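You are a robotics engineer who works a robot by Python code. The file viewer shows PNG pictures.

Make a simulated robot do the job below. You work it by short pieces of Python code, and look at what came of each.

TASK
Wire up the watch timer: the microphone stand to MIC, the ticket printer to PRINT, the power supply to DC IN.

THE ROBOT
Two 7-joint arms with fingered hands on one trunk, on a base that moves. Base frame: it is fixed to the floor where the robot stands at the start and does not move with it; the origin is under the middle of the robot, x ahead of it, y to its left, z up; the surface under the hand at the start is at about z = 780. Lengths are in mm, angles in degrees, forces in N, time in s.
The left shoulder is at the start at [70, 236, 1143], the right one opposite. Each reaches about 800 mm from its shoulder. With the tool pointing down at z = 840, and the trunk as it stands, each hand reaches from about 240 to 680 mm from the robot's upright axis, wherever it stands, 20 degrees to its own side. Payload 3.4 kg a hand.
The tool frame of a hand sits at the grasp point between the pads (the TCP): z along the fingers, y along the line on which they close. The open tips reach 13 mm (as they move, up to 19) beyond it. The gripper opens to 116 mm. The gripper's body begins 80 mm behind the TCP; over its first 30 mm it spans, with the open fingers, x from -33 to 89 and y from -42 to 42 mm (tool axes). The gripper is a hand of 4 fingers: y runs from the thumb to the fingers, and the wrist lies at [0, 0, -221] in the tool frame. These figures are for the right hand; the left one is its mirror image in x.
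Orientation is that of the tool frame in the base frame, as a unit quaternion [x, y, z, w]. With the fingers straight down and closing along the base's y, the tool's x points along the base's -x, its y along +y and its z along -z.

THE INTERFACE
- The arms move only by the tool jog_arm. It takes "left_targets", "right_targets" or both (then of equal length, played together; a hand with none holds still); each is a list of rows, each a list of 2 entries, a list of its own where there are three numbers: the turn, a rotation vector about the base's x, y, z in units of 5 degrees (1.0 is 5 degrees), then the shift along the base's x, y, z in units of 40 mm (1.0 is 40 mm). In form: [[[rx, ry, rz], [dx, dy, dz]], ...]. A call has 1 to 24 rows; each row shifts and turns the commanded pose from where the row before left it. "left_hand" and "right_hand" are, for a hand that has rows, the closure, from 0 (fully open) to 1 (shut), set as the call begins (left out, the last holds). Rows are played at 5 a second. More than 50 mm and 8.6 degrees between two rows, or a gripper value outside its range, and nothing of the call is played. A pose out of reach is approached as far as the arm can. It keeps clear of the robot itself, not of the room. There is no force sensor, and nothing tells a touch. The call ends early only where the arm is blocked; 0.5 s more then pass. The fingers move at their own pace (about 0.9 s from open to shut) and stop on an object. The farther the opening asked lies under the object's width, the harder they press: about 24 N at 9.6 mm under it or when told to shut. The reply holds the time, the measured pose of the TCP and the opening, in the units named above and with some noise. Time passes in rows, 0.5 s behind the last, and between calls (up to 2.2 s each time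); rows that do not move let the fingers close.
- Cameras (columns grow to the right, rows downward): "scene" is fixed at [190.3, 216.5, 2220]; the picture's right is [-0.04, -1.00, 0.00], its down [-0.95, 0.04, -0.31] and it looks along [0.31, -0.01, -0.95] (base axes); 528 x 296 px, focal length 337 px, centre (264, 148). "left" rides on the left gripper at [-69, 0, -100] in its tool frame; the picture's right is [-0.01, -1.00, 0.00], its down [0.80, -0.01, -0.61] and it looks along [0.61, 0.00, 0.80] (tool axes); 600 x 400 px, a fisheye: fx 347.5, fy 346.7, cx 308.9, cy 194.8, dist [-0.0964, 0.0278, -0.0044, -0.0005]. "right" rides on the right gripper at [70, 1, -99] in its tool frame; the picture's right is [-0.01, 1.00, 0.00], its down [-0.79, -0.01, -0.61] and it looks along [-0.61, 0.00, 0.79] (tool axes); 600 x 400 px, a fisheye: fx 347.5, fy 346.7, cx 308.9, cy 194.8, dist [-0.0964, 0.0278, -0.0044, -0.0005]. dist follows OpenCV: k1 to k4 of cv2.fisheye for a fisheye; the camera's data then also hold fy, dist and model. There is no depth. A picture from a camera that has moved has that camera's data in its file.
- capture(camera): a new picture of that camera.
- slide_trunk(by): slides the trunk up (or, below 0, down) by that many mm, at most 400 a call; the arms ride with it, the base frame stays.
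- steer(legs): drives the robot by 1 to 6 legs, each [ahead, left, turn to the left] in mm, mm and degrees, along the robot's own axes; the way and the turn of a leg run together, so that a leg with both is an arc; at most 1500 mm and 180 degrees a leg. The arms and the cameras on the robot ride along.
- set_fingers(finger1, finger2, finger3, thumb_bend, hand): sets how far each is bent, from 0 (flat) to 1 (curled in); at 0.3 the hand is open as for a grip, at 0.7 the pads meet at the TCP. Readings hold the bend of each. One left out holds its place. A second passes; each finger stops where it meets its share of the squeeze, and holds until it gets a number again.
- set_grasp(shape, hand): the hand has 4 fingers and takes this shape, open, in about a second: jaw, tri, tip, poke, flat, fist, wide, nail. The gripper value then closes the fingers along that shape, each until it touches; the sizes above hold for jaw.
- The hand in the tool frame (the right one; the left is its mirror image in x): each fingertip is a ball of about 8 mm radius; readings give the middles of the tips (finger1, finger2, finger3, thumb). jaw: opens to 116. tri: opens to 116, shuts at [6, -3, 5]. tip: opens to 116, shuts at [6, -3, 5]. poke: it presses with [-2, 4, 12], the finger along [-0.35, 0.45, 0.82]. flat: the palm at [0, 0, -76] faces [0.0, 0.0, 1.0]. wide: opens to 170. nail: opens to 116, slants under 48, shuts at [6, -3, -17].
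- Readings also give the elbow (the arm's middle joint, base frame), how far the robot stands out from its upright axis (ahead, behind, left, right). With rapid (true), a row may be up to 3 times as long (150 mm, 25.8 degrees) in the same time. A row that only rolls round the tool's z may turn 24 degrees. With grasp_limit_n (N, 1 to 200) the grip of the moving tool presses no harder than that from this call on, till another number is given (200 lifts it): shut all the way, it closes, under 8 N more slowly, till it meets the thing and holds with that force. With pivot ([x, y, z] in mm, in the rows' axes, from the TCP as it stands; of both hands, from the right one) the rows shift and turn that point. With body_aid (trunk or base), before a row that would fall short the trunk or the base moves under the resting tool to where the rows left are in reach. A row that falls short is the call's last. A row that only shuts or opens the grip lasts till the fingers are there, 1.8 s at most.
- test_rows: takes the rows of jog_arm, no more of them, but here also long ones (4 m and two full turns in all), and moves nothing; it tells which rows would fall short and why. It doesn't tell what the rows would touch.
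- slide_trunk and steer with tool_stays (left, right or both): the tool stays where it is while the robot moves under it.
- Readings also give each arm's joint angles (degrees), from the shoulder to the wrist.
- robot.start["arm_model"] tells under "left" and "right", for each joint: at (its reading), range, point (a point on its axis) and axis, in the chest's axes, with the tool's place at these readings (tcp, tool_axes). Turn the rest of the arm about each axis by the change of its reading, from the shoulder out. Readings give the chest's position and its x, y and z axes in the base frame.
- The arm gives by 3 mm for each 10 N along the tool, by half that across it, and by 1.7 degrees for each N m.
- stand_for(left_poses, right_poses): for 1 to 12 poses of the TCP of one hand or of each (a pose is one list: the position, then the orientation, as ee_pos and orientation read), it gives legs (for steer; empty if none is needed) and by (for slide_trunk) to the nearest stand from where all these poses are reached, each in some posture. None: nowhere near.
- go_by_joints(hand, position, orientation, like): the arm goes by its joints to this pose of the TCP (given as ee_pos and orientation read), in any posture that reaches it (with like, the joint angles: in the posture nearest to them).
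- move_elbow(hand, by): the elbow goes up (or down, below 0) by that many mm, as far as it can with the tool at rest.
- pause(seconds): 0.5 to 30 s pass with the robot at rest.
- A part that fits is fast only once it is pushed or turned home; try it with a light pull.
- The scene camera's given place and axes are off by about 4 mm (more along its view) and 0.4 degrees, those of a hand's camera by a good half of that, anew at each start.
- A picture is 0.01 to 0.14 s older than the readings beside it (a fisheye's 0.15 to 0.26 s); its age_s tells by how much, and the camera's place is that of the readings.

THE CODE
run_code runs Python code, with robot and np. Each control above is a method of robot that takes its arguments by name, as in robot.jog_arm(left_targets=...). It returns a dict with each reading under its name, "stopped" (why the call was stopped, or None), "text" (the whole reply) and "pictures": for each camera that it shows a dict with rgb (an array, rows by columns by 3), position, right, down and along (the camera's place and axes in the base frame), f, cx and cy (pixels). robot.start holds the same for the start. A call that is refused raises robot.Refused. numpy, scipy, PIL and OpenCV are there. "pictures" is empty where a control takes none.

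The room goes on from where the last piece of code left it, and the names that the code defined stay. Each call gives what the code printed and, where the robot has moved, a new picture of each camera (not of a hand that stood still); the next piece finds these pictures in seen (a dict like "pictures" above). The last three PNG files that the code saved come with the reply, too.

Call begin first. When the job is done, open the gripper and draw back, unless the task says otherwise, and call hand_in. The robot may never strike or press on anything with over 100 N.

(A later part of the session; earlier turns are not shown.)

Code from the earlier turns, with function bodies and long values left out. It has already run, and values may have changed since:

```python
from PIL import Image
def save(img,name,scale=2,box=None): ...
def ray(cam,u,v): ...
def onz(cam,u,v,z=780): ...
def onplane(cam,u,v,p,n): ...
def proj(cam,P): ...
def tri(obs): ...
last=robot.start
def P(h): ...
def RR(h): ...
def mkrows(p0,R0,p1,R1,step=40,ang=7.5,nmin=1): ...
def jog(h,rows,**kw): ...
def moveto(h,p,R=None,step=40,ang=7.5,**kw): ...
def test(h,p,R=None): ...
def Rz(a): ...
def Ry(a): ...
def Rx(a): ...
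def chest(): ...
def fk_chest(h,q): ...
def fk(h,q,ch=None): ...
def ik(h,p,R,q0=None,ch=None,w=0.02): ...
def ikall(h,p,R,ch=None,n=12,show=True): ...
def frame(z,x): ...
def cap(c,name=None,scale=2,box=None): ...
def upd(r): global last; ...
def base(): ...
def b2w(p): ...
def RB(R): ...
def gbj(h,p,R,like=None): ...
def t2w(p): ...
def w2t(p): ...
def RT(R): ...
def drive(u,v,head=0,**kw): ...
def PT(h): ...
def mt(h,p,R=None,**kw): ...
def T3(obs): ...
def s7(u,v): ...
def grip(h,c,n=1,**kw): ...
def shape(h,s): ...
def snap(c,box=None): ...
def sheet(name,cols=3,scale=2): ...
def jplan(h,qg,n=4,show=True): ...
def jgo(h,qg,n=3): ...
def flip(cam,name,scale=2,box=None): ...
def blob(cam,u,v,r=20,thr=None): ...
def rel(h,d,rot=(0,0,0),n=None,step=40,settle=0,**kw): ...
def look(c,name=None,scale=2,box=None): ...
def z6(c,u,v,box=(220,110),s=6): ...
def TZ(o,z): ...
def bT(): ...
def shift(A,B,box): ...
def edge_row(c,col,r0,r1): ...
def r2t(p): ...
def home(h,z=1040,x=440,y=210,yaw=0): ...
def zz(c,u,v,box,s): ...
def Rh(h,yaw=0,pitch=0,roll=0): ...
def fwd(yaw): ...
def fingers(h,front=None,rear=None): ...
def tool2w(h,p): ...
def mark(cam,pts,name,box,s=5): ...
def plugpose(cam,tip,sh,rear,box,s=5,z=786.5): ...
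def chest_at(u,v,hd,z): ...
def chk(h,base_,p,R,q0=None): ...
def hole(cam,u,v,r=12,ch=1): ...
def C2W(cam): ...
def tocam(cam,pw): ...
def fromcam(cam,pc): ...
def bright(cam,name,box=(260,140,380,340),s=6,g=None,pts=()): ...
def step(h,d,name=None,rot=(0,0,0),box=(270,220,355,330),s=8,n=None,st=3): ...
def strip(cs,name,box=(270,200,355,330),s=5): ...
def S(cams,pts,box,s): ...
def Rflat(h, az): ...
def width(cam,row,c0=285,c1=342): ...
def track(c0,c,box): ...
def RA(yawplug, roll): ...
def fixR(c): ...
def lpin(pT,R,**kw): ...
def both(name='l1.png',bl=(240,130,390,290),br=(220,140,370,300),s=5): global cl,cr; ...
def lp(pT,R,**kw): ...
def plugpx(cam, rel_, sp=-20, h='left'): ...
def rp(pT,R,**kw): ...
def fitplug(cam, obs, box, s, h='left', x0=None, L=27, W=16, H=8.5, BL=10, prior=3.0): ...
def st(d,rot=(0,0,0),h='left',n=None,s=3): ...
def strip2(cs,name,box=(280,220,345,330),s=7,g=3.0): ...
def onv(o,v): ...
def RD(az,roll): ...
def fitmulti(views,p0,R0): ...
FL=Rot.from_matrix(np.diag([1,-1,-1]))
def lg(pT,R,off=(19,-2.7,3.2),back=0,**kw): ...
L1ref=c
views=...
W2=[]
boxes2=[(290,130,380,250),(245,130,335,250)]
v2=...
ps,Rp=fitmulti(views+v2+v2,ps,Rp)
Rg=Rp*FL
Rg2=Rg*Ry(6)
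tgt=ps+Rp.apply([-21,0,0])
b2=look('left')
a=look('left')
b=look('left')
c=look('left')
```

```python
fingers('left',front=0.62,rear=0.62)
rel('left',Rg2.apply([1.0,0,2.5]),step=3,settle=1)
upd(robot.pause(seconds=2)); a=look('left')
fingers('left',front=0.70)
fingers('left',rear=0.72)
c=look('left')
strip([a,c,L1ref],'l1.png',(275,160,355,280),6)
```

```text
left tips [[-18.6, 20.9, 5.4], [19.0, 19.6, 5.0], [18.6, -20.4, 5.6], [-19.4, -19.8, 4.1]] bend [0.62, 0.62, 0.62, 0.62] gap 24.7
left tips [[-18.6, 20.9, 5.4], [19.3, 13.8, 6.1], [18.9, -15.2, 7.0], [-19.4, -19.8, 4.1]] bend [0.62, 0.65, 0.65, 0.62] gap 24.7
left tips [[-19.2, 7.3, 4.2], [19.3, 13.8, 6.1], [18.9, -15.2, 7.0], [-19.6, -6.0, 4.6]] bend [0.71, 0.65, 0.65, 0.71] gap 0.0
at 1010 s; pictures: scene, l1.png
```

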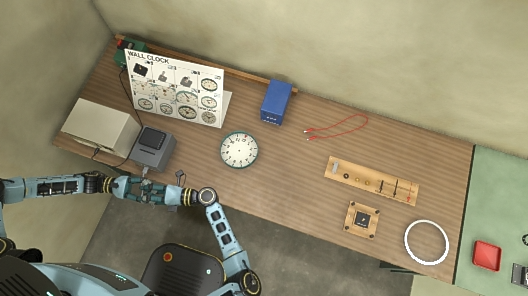

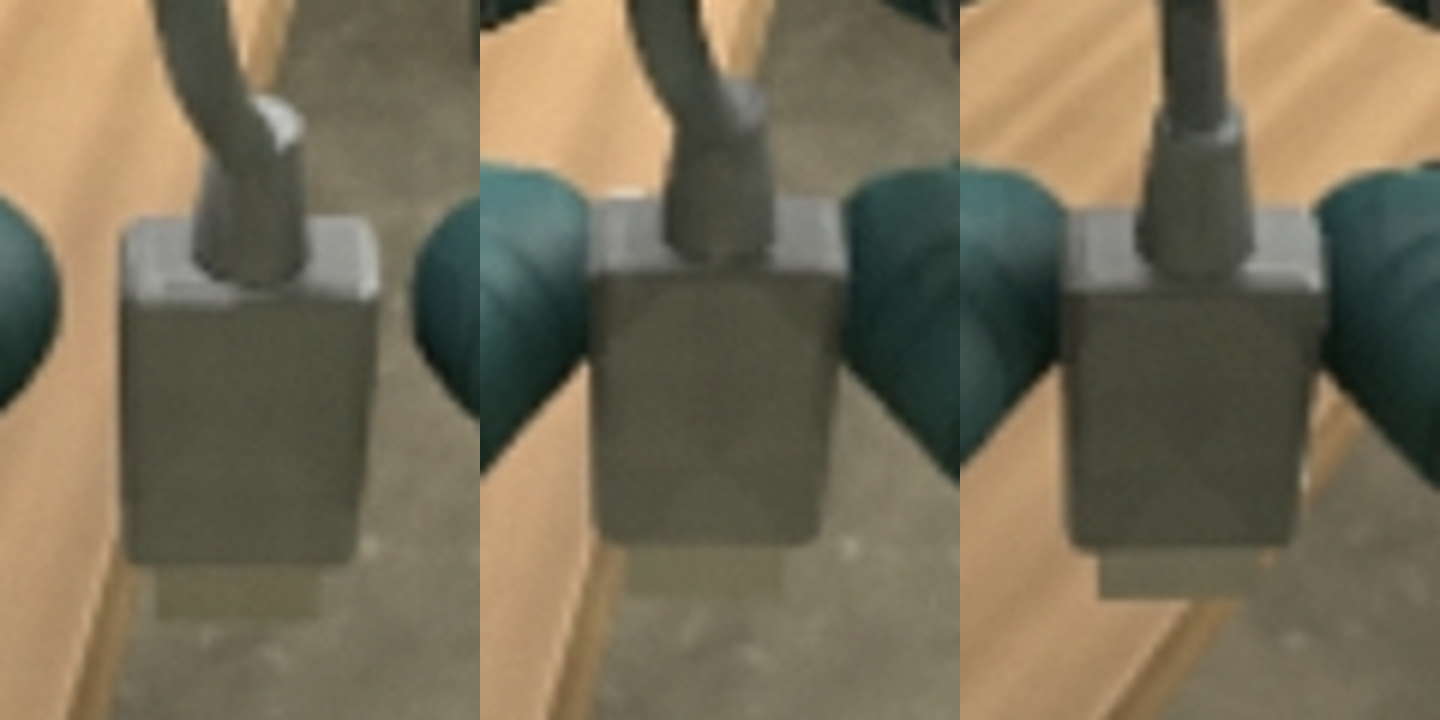

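```python
L2ref=c
mt('right',[172,665,1040],RD(105,90),step=12)
fingers('right',front=0.25,rear=0.25)
rel('right',[20,-75,-25],step=15)
upd(robot.pause(seconds=1))
cr=cap('right','r0.png',2); cl=cap('left')
```

```text
right T [ 172.98  667.01 1041.  ] err [0.98 2.01 1.  ] ang 0.12 j [19.8, 35.2, -49.1, 89.1, 133.5, -67.0, 77.3] elbowT [ -11.08  283.   1123.9 ]
right tips [[19.2, 55.6, 5.5], [-18.0, 54.7, 6.6], [-19.1, -54.0, 5.9], [18.4, -69.7, 2.4]] bend [0.37, 0.38, 0.38, 0.27] gap 110.7
at 1016 s; pictures: scene, right, r0.png
```

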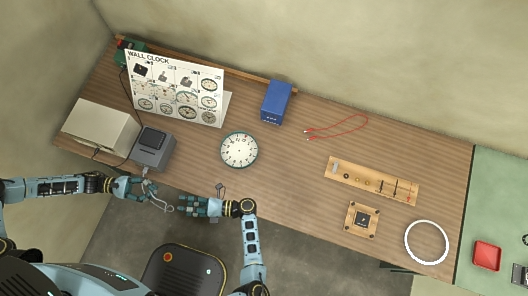

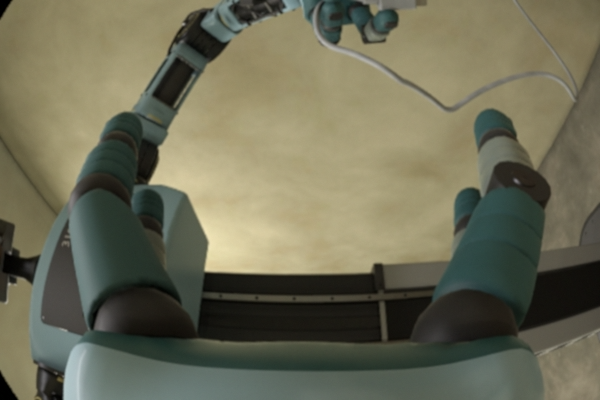

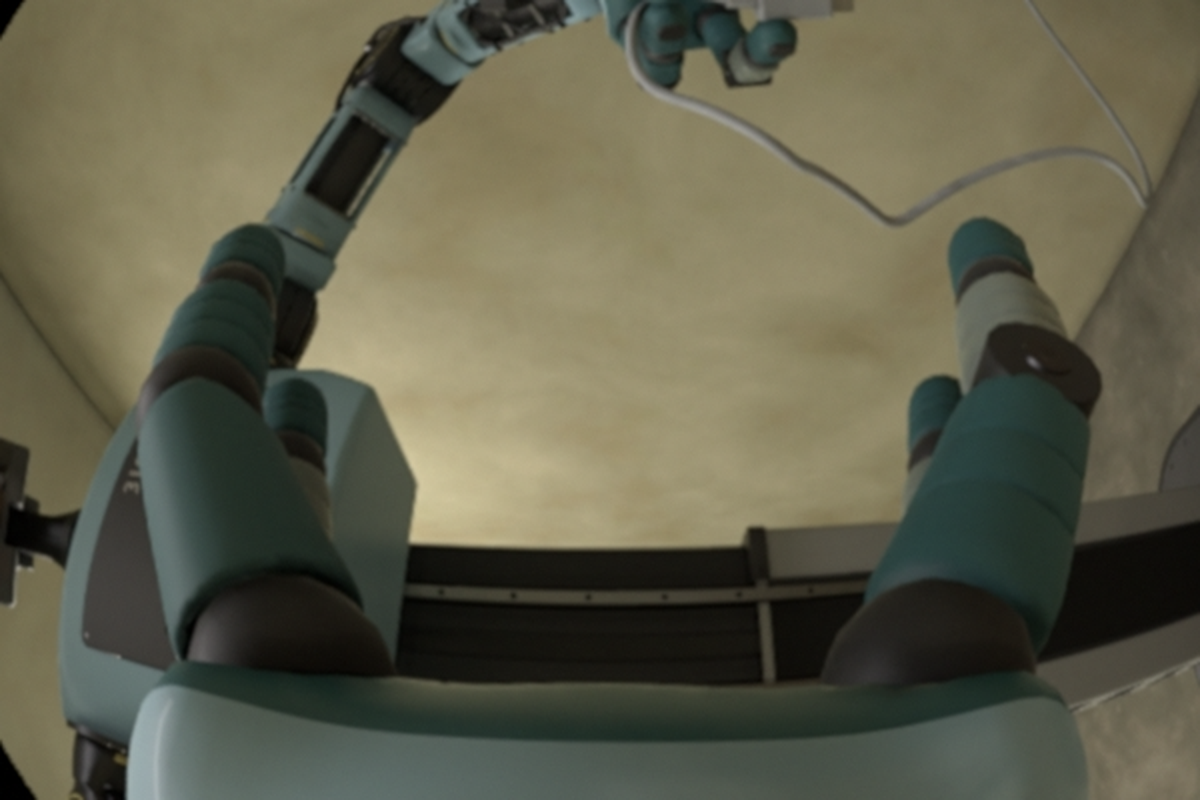

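```python
mt('right',[230,500,1080],RD(80,45),step=30)
mt('right',[260,450,1100],Rh('right',-90,10))
mt('right',[260,430,1150],Rh('right',0))
R1=Rh('left',0,-6)
test('left',t2w(np.array([225,900,1000])-R1.apply([19,0,7])),RT(R1))
lp([225,900,1000],R1,step=20,ang=5)
cl=look('left','l0.png',2)
for b in [(-183,660,0,1180),(-200,700,0,1180)]:
    chk('left',b,[275,1027,820],R1,np.array(last['left_joint angles']))
```

```text
right T [ 229.7   498.49 1079.2 ] err [-0.3  -1.51 -0.8 ] ang 0.55 j [-4.0, 52.4, -17.4, 98.3, 144.5, -63.2, 31.3] elbowT [ -91.87  214.28 1167.9 ]
right T [ 261.29  451.39 1099.8 ] err [ 1.29  1.39 -0.2 ] ang 0.28 j [49.5, 54.0, -45.7, 112.6, 79.1, -99.1, 49.0] elbowT [  41.38  216.18 1240.7 ]
right T [ 259.7  428.9 1150.4] err [-0.3 -1.1  0.4] ang 0.38 j [71.5, 56.4, -62.1, 112.6, 85.4, -105.1, -36.8] elbowT [  60.85  211.   1296.2 ]
every row is in reach
left fingertips at the last pose, as now bent (base frame): [[489.0, 771.0, 999.0], [523.0, 751.0, 1000.0], [533.0, 778.0, 1000.0], [494.0, 783.0, 999.0]]
left T [ 206.07  900.7  1006.5 ] err [0.7  0.7  1.52] ang 0.32 j [100.8, 65.3, -124.0, 126.4, -107.1, 64.9, 154.0] elbowT [  21.   1135.28 1347.4 ]
left (-183, 660, 0, 1180) [275, 1027, 820] q [  68.   72.  -89.  100. -104.   67.  121.] err 0.0 mg 44 elbow [ -10. 1148. 1138.]
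left (-200, 700, 0, 1180) [275, 1027, 820] q [  65.   65.  -84.   99. -107.   70.  126.] err 0.0 mg 45 elbow [  -3. 1173. 1123.]
at 1031 s; pictures: scene, right, left, l0.png
```

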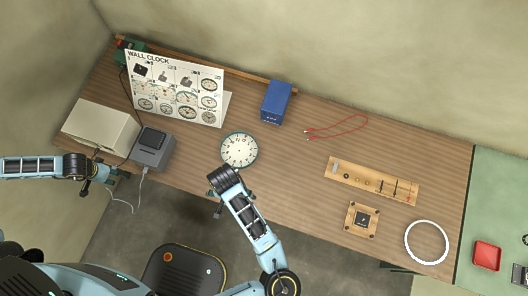

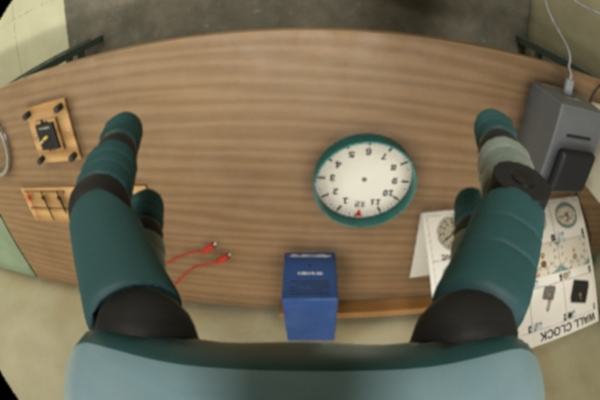

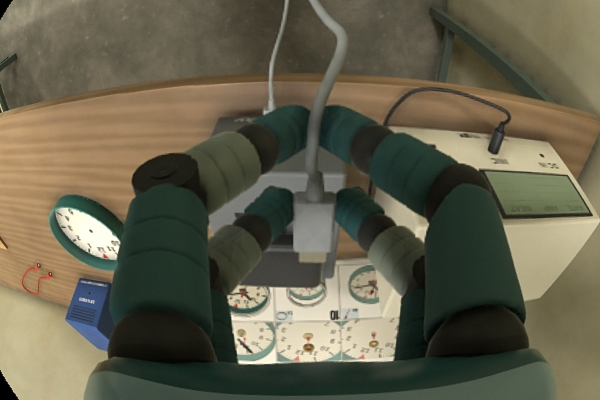

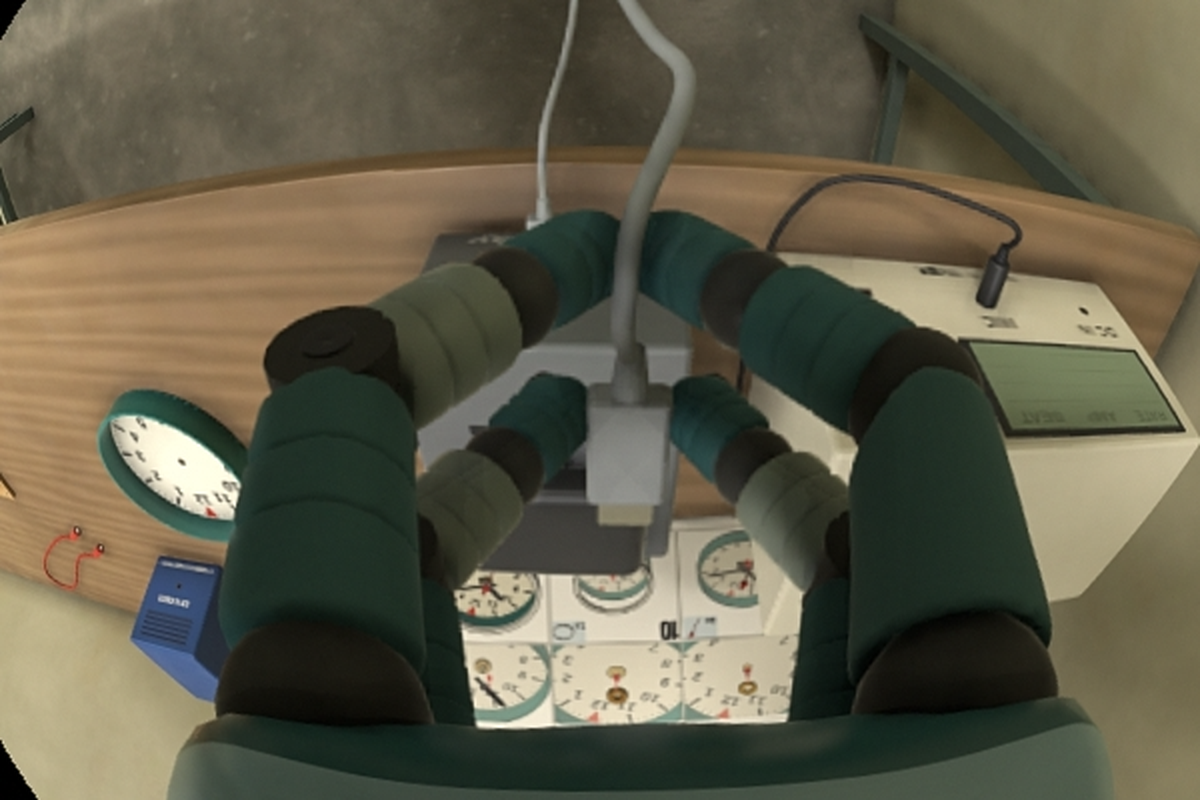

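```python
RL=Rh('left',0,-2)
lp([235,1000,995],RL,step=20)
upd(robot.slide_trunk(by=-160)); print(PT('left'),last['chest position'])
V=[]
for p in [(255,1002,820),(255,1050,820),(268,1040,814),(268,1015,814)]:
    lp(p,RL,step=10); V.append(look('left'))
box=(230,240,390,330)
Image.fromarray(np.vstack([np.hstack([bright(c,None,box,4) for c in V[0:2]]),np.hstack([bright(c,None,box,4) for c in V[2:4]])])).save('l1.png')
bright(V[-1],'l2.png',(280,170,345,280),9)
```

```text
left T [ 216.78 1000.12 1000.7 ] err [ 1.01  0.12 -0.63] ang 0.39 j [100.8, 77.2, -123.8, 115.8, -99.4, 66.4, 130.0] elbowT [ -30.68 1157.95 1339.7 ]
[ 216.74 1001.92  840.2 ] [64.3, 680.1, 1181.8]
left T [ 236.29 1002.22  827.3 ] err [0.52 0.22 0.97] ang 0.51 j [97.2, 72.2, -122.6, 110.1, -99.1, 63.6, 129.2] elbowT [  -7.38 1149.4  1182.  ]
left T [ 234.7  1049.91  825.1 ] err [-1.06 -0.09 -1.23] ang 0.66 j [96.6, 77.5, -121.7, 105.5, -96.3, 63.5, 119.2] elbowT [ -32.27 1158.2  1178.4 ]
left T [ 248.55 1038.66  820.9 ] err [-0.22 -1.34  0.57] ang 0.44 j [95.5, 73.7, -121.3, 103.7, -96.7, 62.5, 121.1] elbowT [ -12.45 1151.23 1176.3 ]
left T [ 248.24 1015.9   820.1 ] err [-0.53  0.9  -0.23] ang 0.37 j [94.7, 71.2, -120.6, 105.1, -96.8, 62.5, 124.8] elbowT [  -3.4 1147.9 1177.6]
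at 1042 s; pictures: scene, right, left, l1.png, l2.png
```

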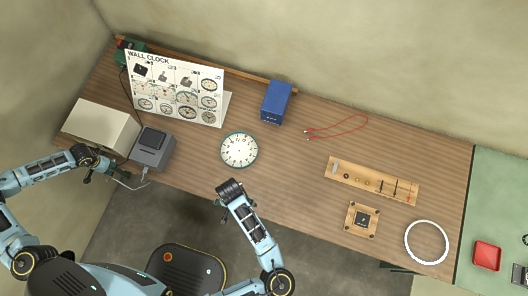

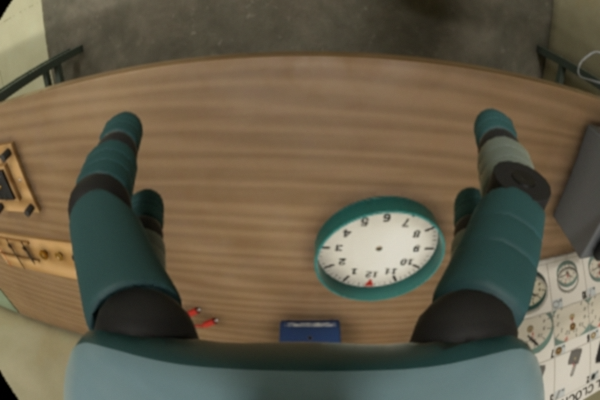

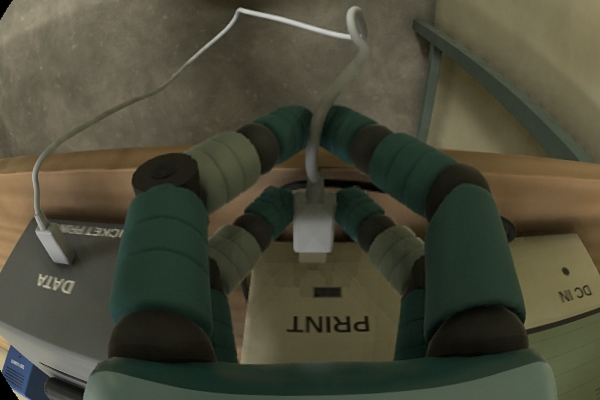

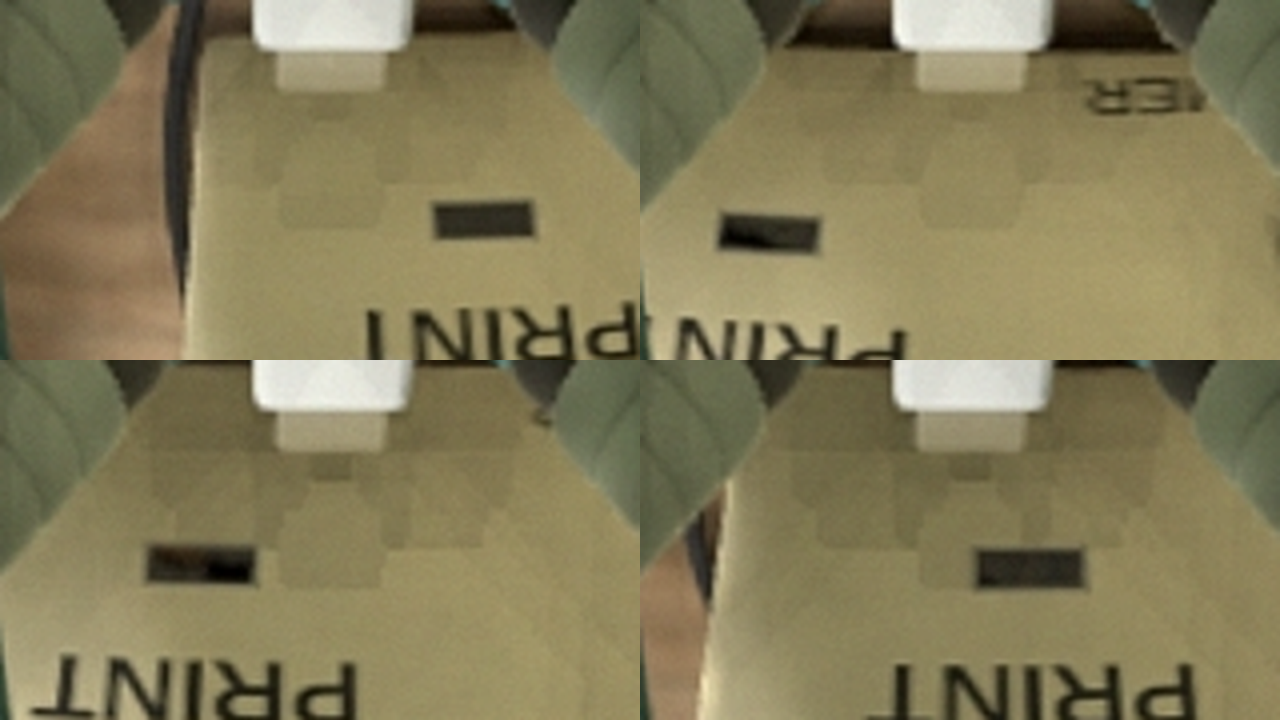

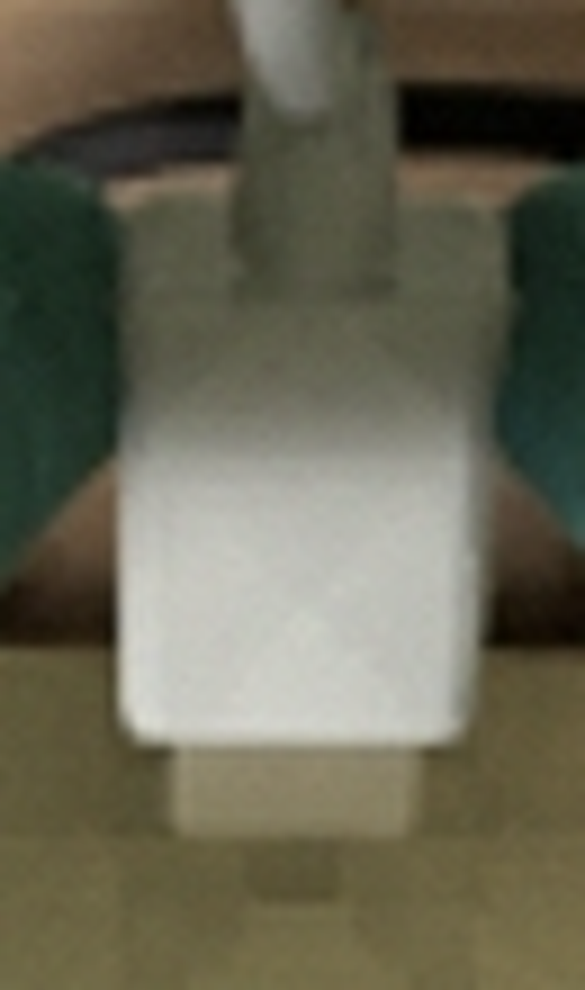

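```python
obs=[zz(V[0],484,221,box,4),zz(V[1],129,234,box,4),zz(V[2],202,205,box,4),zz(V[3],390,208,box,4)]
SK,e=T3(obs); print(SK,e)
x,tip=fitplug(V[3],dict(rl=(128,305),rr=(500,305),sl=(130,740),sr=(460,742),tl=(178,835),tr=(412,835),rb=(318,200)),(280,170,345,280),9,prior=30)
pin=w2t(tool2w('left',[19,0,7])); print(pin,tip-pin)
A=TZ(zz(V[1],160,47,box,4),783);B=TZ(zz(V[1],530,49,box,4),783); print(A,B,'face yaw',-np.degrees(np.arctan2(B[0]-A[0],B[1]-A[1])))
A=TZ(zz(V[3],262,305,box,4),833);B=TZ(zz(V[3],550,305,box,4),833); print(A,B,'face yaw',-np.degrees(np.arctan2(B[0]-A[0],B[1]-A[1])))
```

```text
[ 323.31 1025.76  817.85] [0.6, 1.1, 0.6, 0.2]
shoulder [ 287.8 1018.   817.8] yaw,pitch(up+),roll -0.7 -0.4 -0.1 tip [ 297.8 1017.9  817.7] pinch in plug [-20.3  -2.4  -4.7] res [ 0.5  0.2 -0.3  0.8  1.1  0.2 -0.3  0.3  0.  -0.1 -0.4  0.2 -0.5 -1.5 -0.2]
[ 267.43 1015.86  813.74] [30.38  2.05  3.97]
[ 321.4  1027.34  783.  ] [ 320.87 1083.66  783.  ] face yaw 0.5390512840894123
[ 322.43 1010.11  833.  ] [ 323.3  1044.94  833.  ] face yaw -1.4383303079159555
at 1042 s; pictures: none, as the robot has not moved
```

```python
lp([276,1023.7,818],RL,step=5)
lp([282,1023.7,818],RL,step=3)
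c=look('left'); print(w2t(tool2w('left',[19,0,7])))
strip2([c],'l1.png',(280,230,345,310),10)
```

```text
left T [ 258.15 1023.36  823.8 ] err [ 1.38 -0.34 -0.53] ang 0.36 j [94.8, 70.7, -120.0, 102.9, -95.9, 63.1, 123.3] elbowT [  -0.15 1145.81 1178.5 ]
left T [ 263.15 1024.82  823.9 ] err [ 0.39  1.12 -0.43] ang 0.33 j [94.6, 69.8, -119.7, 101.6, -95.2, 63.1, 122.8] elbowT [   4.31 1141.61 1180.7 ]
[ 282.2  1024.84  817.48]
at 1045 s; pictures: scene, left, l1.png
```

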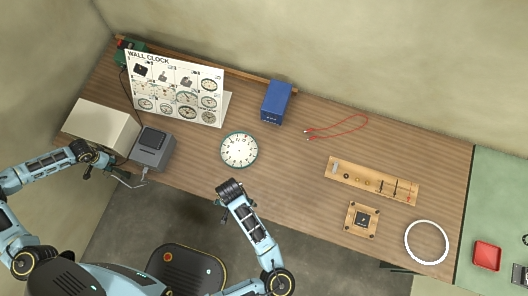

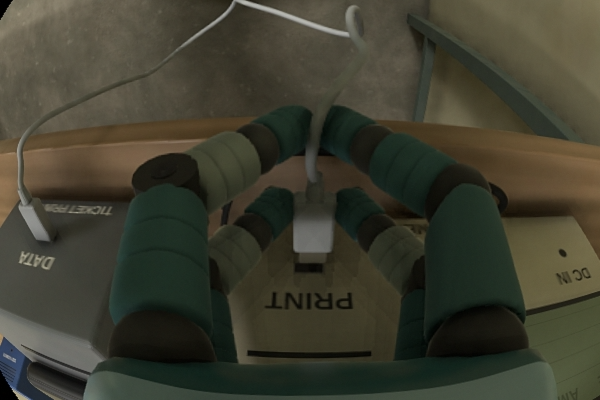

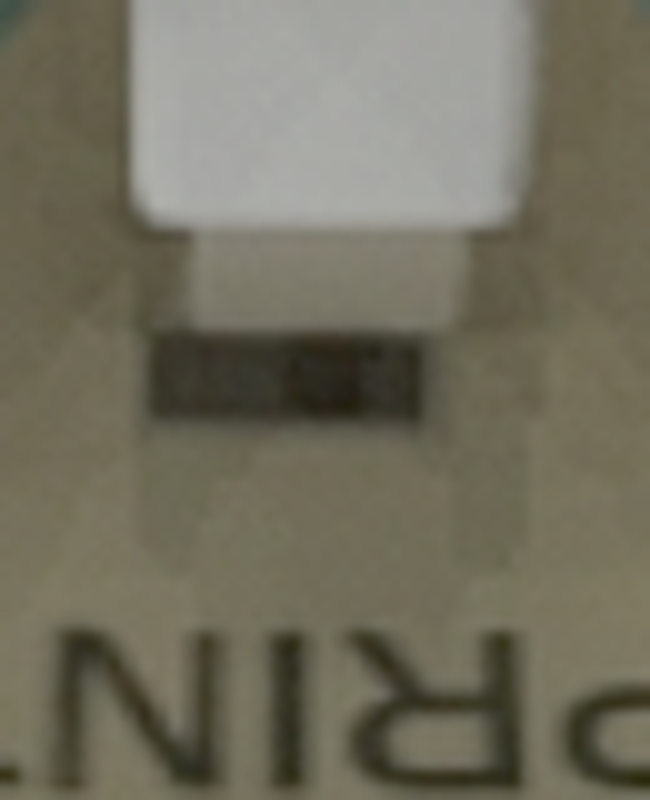

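```python
a=st([2.0,-1.9,0]); b=st([2.0,0,0])
strip2([c,a,b],'l1.png',(285,240,340,305),8)
```

```text
cmd [2.0, -1.9, 0] pinch [ 284.1  1022.35  816.48] [ 19.3  13.8   6.1  18.9 -15.2   7. ]
cmd [2.0, 0, 0] pinch [ 285.79 1021.28  817.98] [ 19.3  13.8   6.1  18.9 -15.2   7. ]
at 1047 s; pictures: scene, left, l1.png
```

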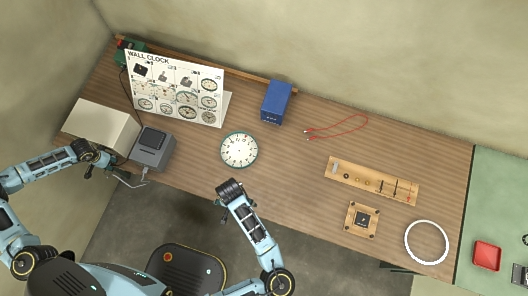

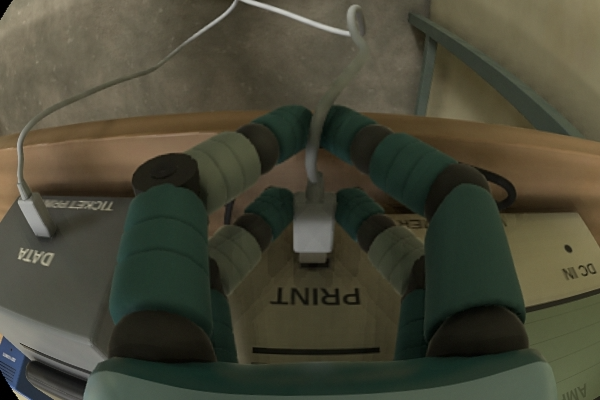

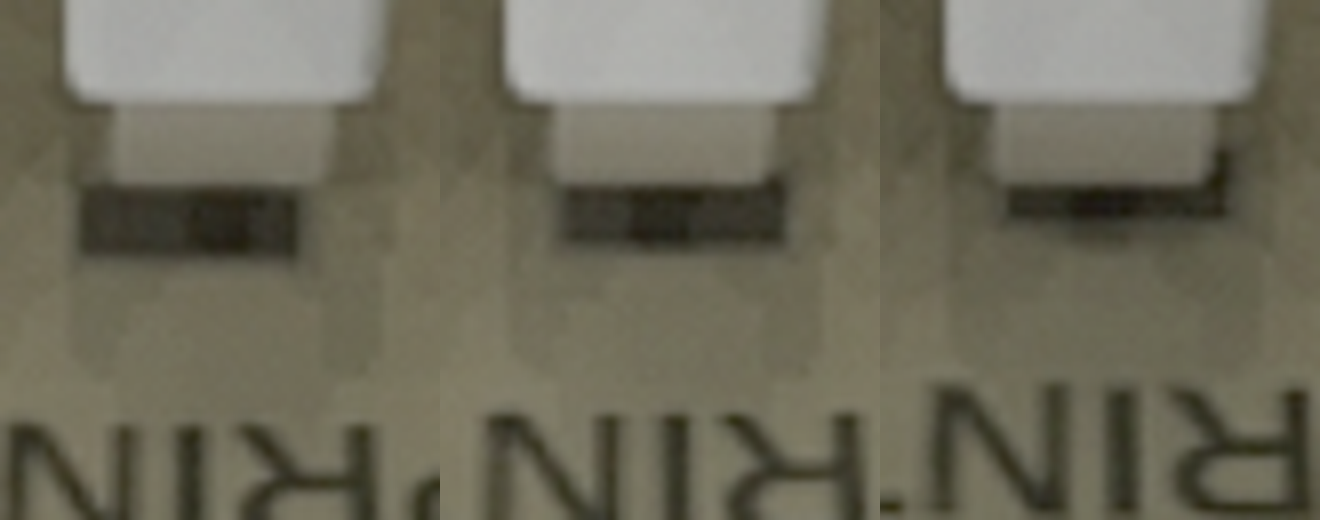

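```python
c=st([1.7,0.8,0]); a=st([1.2,0,-0.5])
strip2([b,c,a],'l1.png',(285,240,340,305),8)
```

```text
cmd [1.7, 0.8, 0] pinch [ 289.46 1022.87  817.78] [ 19.3  13.8   6.1  18.9 -15.2   7. ]
cmd [1.2, 0, -0.5] pinch [ 290.29 1023.5   817.38] [ 19.3  13.8   6.1  18.9 -15.2   7. ]
at 1050 s; pictures: scene, l1.png
```

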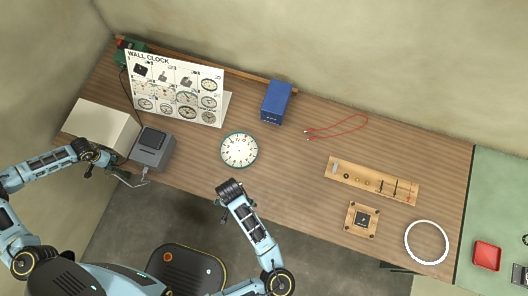

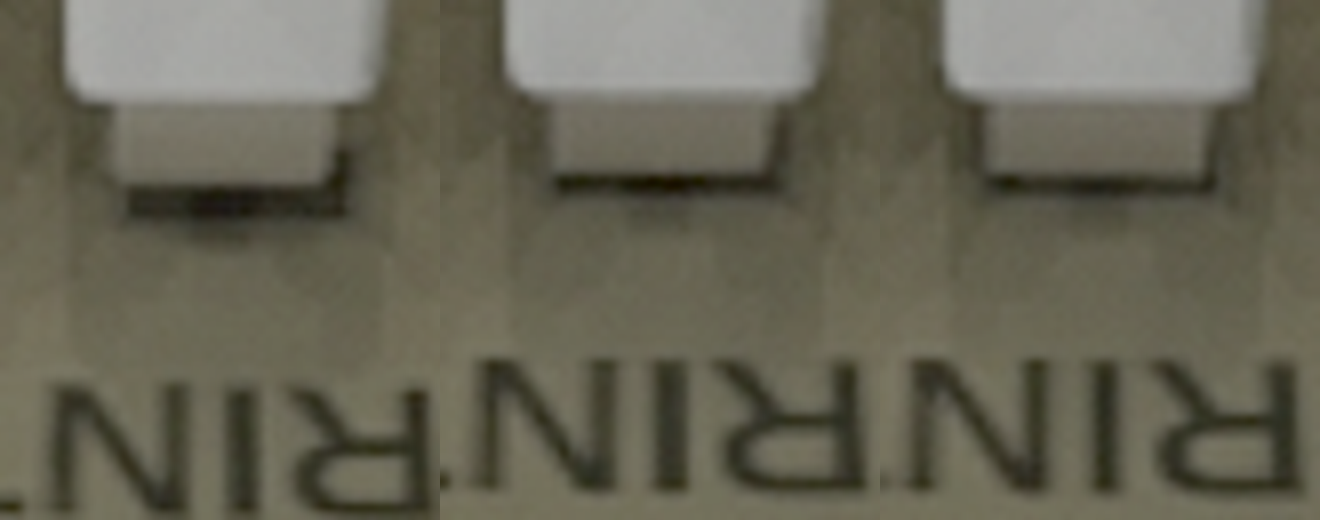

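```python
b=st([1.5,0,0.5]); c=st([1.5,0,0.3])
strip2([a,b,c],'l1.png',(285,170,340,310),7)
```

```text
cmd [1.5, 0, 0.5] pinch [ 289.8  1023.96  817.88] [ 19.3  13.8   6.1  18.9 -15.2   7. ]
cmd [1.5, 0, 0.3] pinch [ 292.63 1021.82  816.58] [ 19.3  13.8   6.1  18.9 -15.2   7. ]
at 1052 s; pictures: scene, l1.png
```

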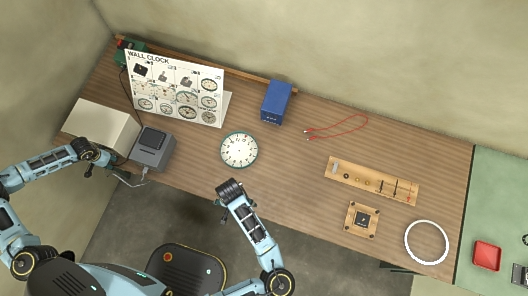

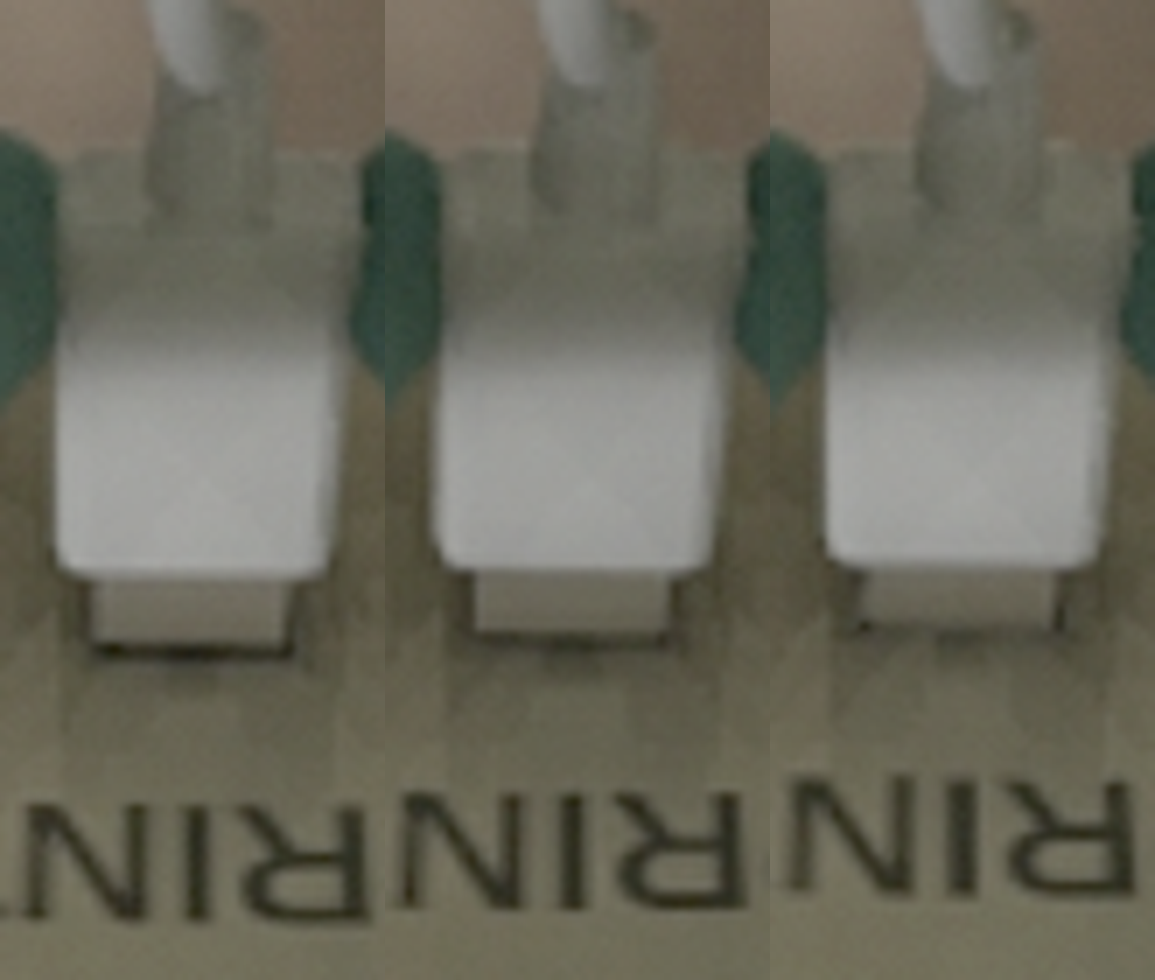

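```python
a=st([2,0,0.1]); b=st([2,0,0.1])
strip2([c,a,b],'l1.png',(285,170,340,310),7)
```

```text
cmd [2, 0, 0.1] pinch [ 292.1  1023.94  818.67] [ 19.3  13.8   6.1  18.9 -15.2   7. ]
cmd [2, 0, 0.1] pinch [ 295.79 1023.53  817.98] [ 19.3  13.8   6.1  18.9 -15.2   7. ]
at 1054 s; pictures: scene, left, l1.png
```

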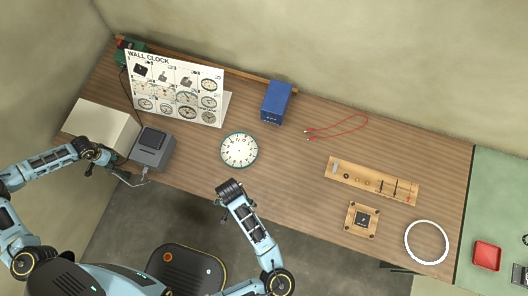

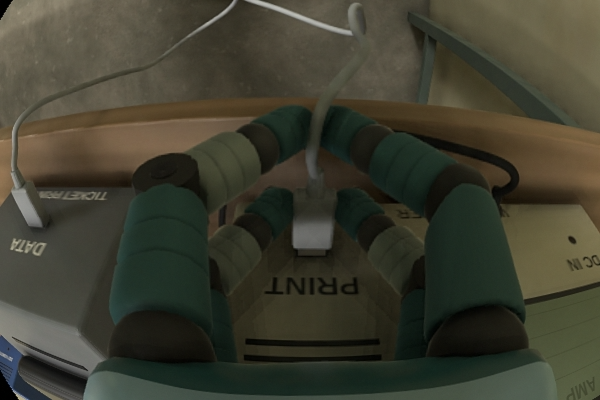

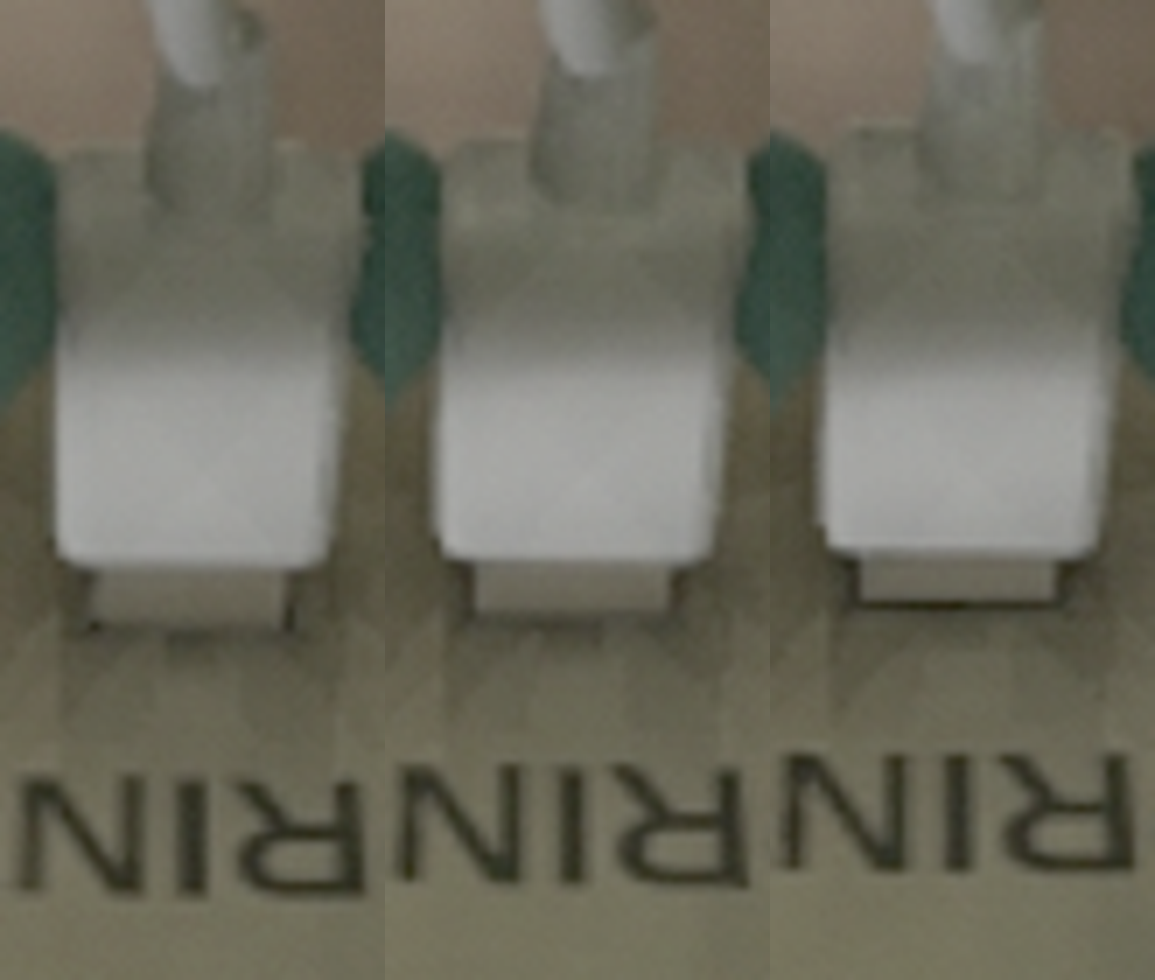

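```python
c=st([-2.5,0,0],s=2); a=st([-1.7,0,0],s=2)
strip2([b,c,a],'l1.png',(285,170,340,310),7)
```

```text
cmd [-2.5, 0, 0] pinch [ 294.08 1023.01  818.71] [ 19.3  13.8   6.1  18.9 -15.2   7. ]
cmd [-1.7, 0, 0] pinch [ 293.27 1022.37  818.95] [ 19.3  13.8   6.1  18.9 -15.2   7. ]
at 1057 s; pictures: scene, l1.png
```

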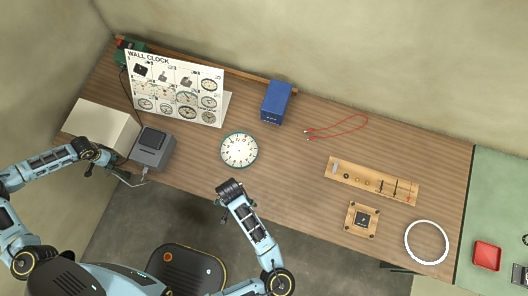

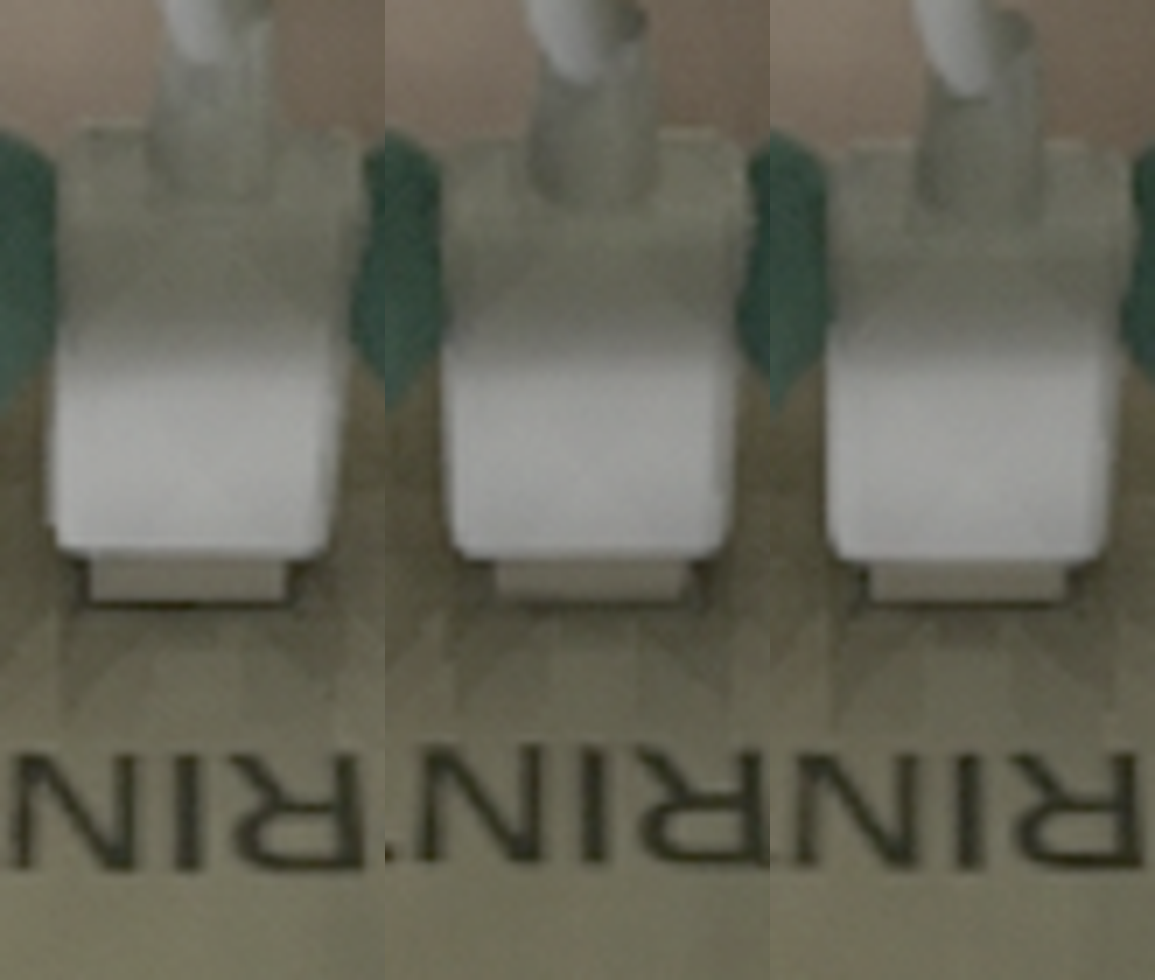

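```python
def seq(h,ds,**kw):
    rows=[[[0,0,0],list(map(float,t2w(d)/40))] for d in ds]
    return jog(h,rows,**kw)
def rock(fw,amp=(0.9,0.0),h='left'):
    ay,az=amp; z=[0,0,0]
    seq(h,[[fw/2,-ay,az],z,[fw/2,2*ay,-2*az],z,[0,-2*ay,2*az],z,[0,ay,-az],z])
    c=look(h); print('rock',fw,'pinch',w2t(tool2w(h,[19,0,7])),np.array(last[h+'_fingertips'])[1:3].ravel()); return c
rel('left',[3,0,-0.3],step=2)
b=rock(1.5); c=rock(1.5)
strip2([a,b,c],'l1.png',(285,170,340,310),7)
```

```text
rock 1.5 pinch [ 293.78 1022.35  819.68] [ 19.3  13.8   6.1  18.9 -15.2   7. ]
rock 1.5 pinch [ 293.78 1022.35  817.78] [ 19.3  13.8   6.1  18.9 -15.2   7. ]
at 1062 s; pictures: scene, l1.png
```

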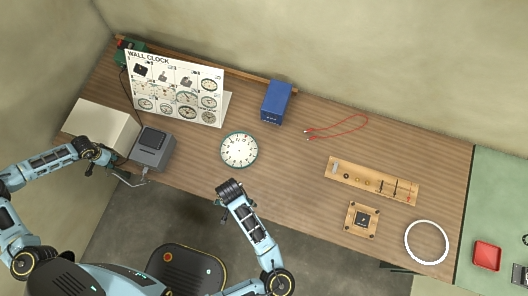

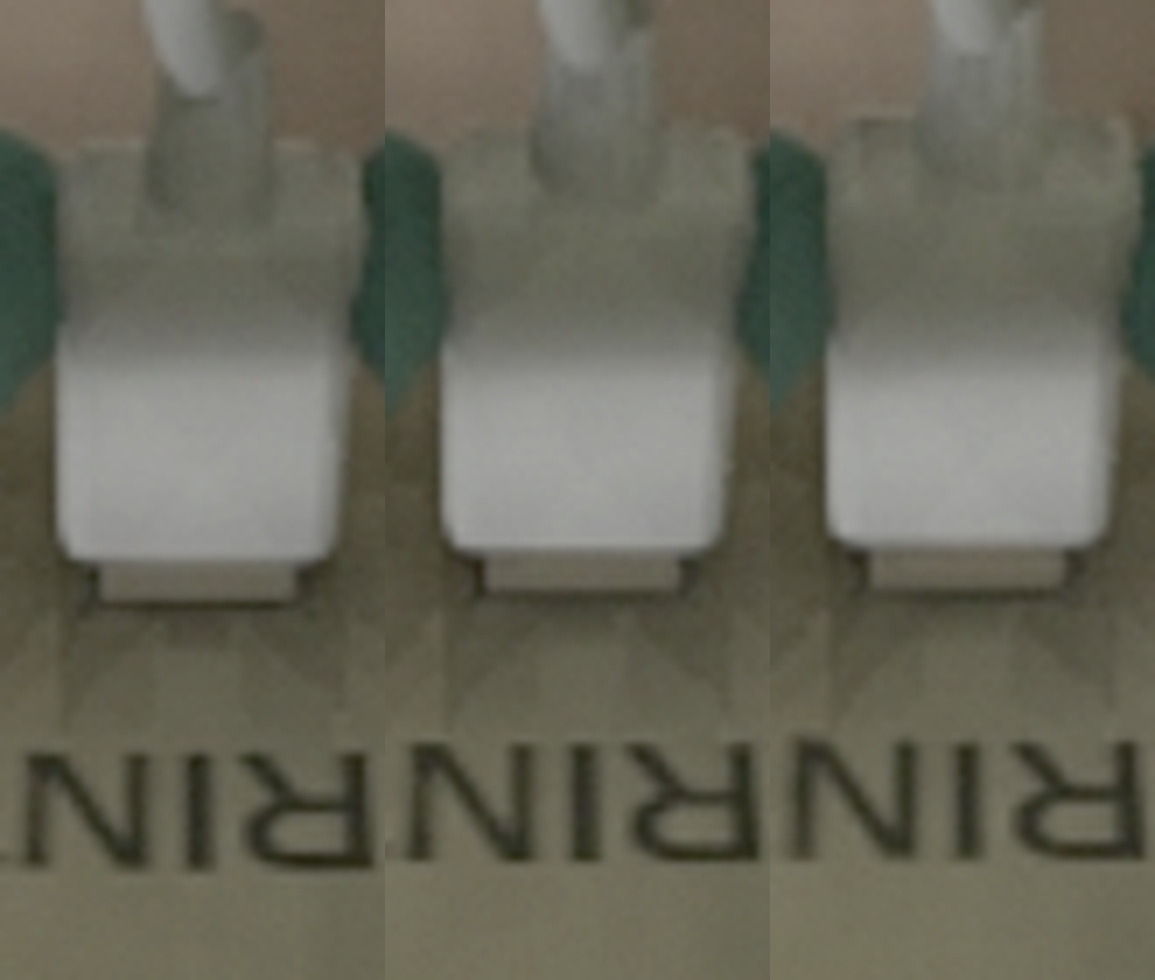

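```python
a=st([1.2,0,1.2]); b=st([1.5,0,0.3])
strip2([c,a,b],'l1.png',(285,160,340,300),7)
```

```text
cmd [1.2, 0, 1.2] pinch [ 296.66 1022.9   819.64] [ 19.3  13.8   6.1  18.9 -15.2   7. ]
cmd [1.5, 0, 0.3] pinch [ 297.1  1023.71  820.34] [ 19.3  13.8   6.1  18.9 -15.2   7. ]
at 1064 s; pictures: scene, l1.png
```

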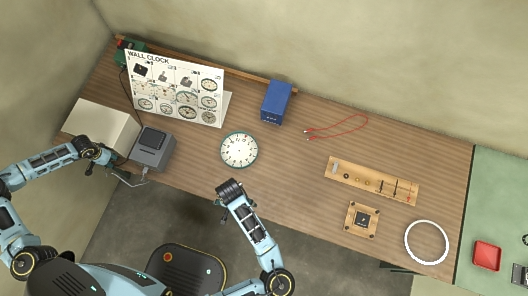

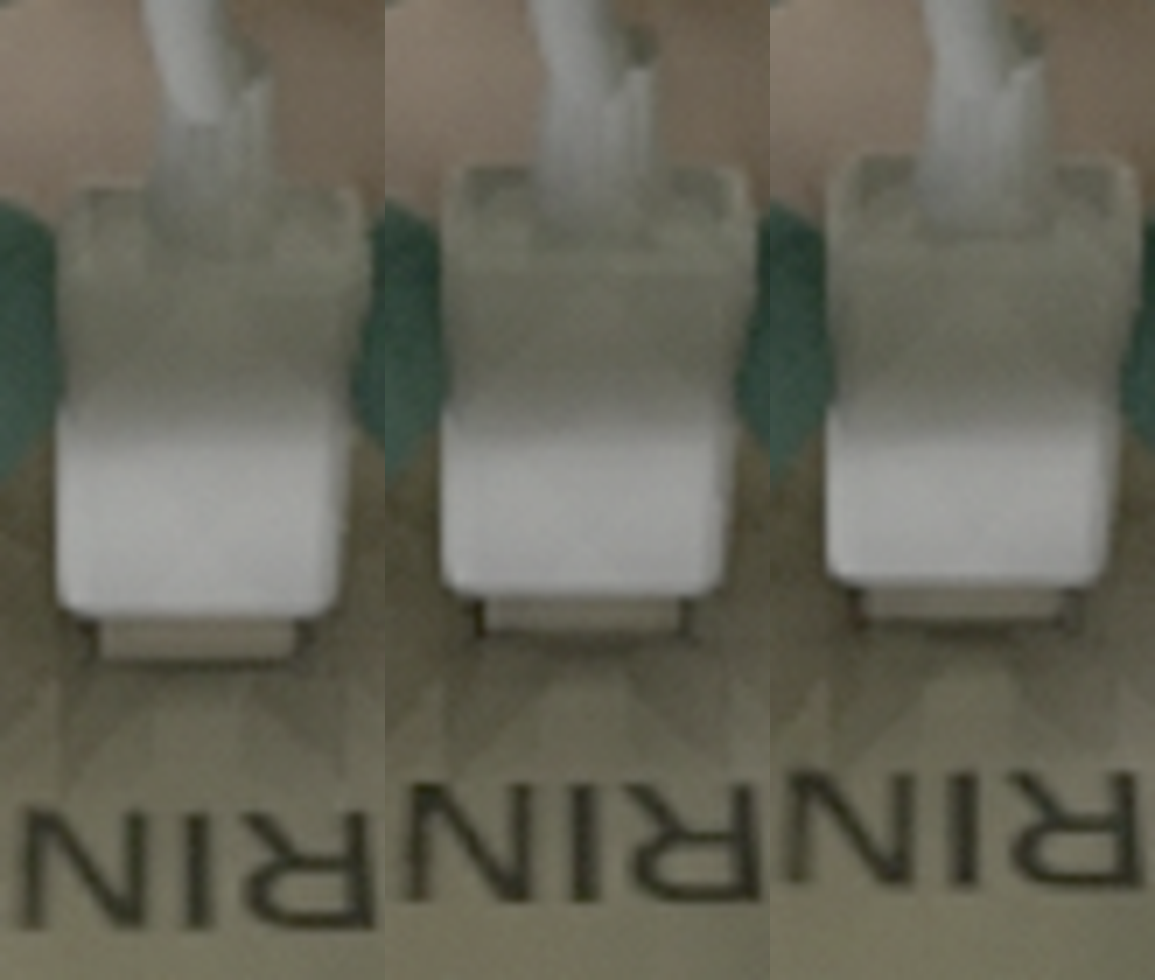

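```python
rel('left',[-3.3,0,-1.2],step=2,settle=1)
fingers('left',front=0.61)
a=look('left')
rel('left',[-15.5,0,-3.0],step=4,settle=1)
b=look('left'); print(w2t(tool2w('left',[19,0,4])))
strip2([a,b],'l1.png',(270,150,360,310),6)
```

```text
left tips [[-19.2, 7.3, 4.2], [19.1, 21.1, 5.3], [19.6, -20.4, 5.0], [-19.6, -6.0, 4.6]] bend [0.71, 0.61, 0.61, 0.71] gap 0.0
[ 281.07 1023.26  818.91]
at 1068 s; pictures: scene, left, l1.png
```

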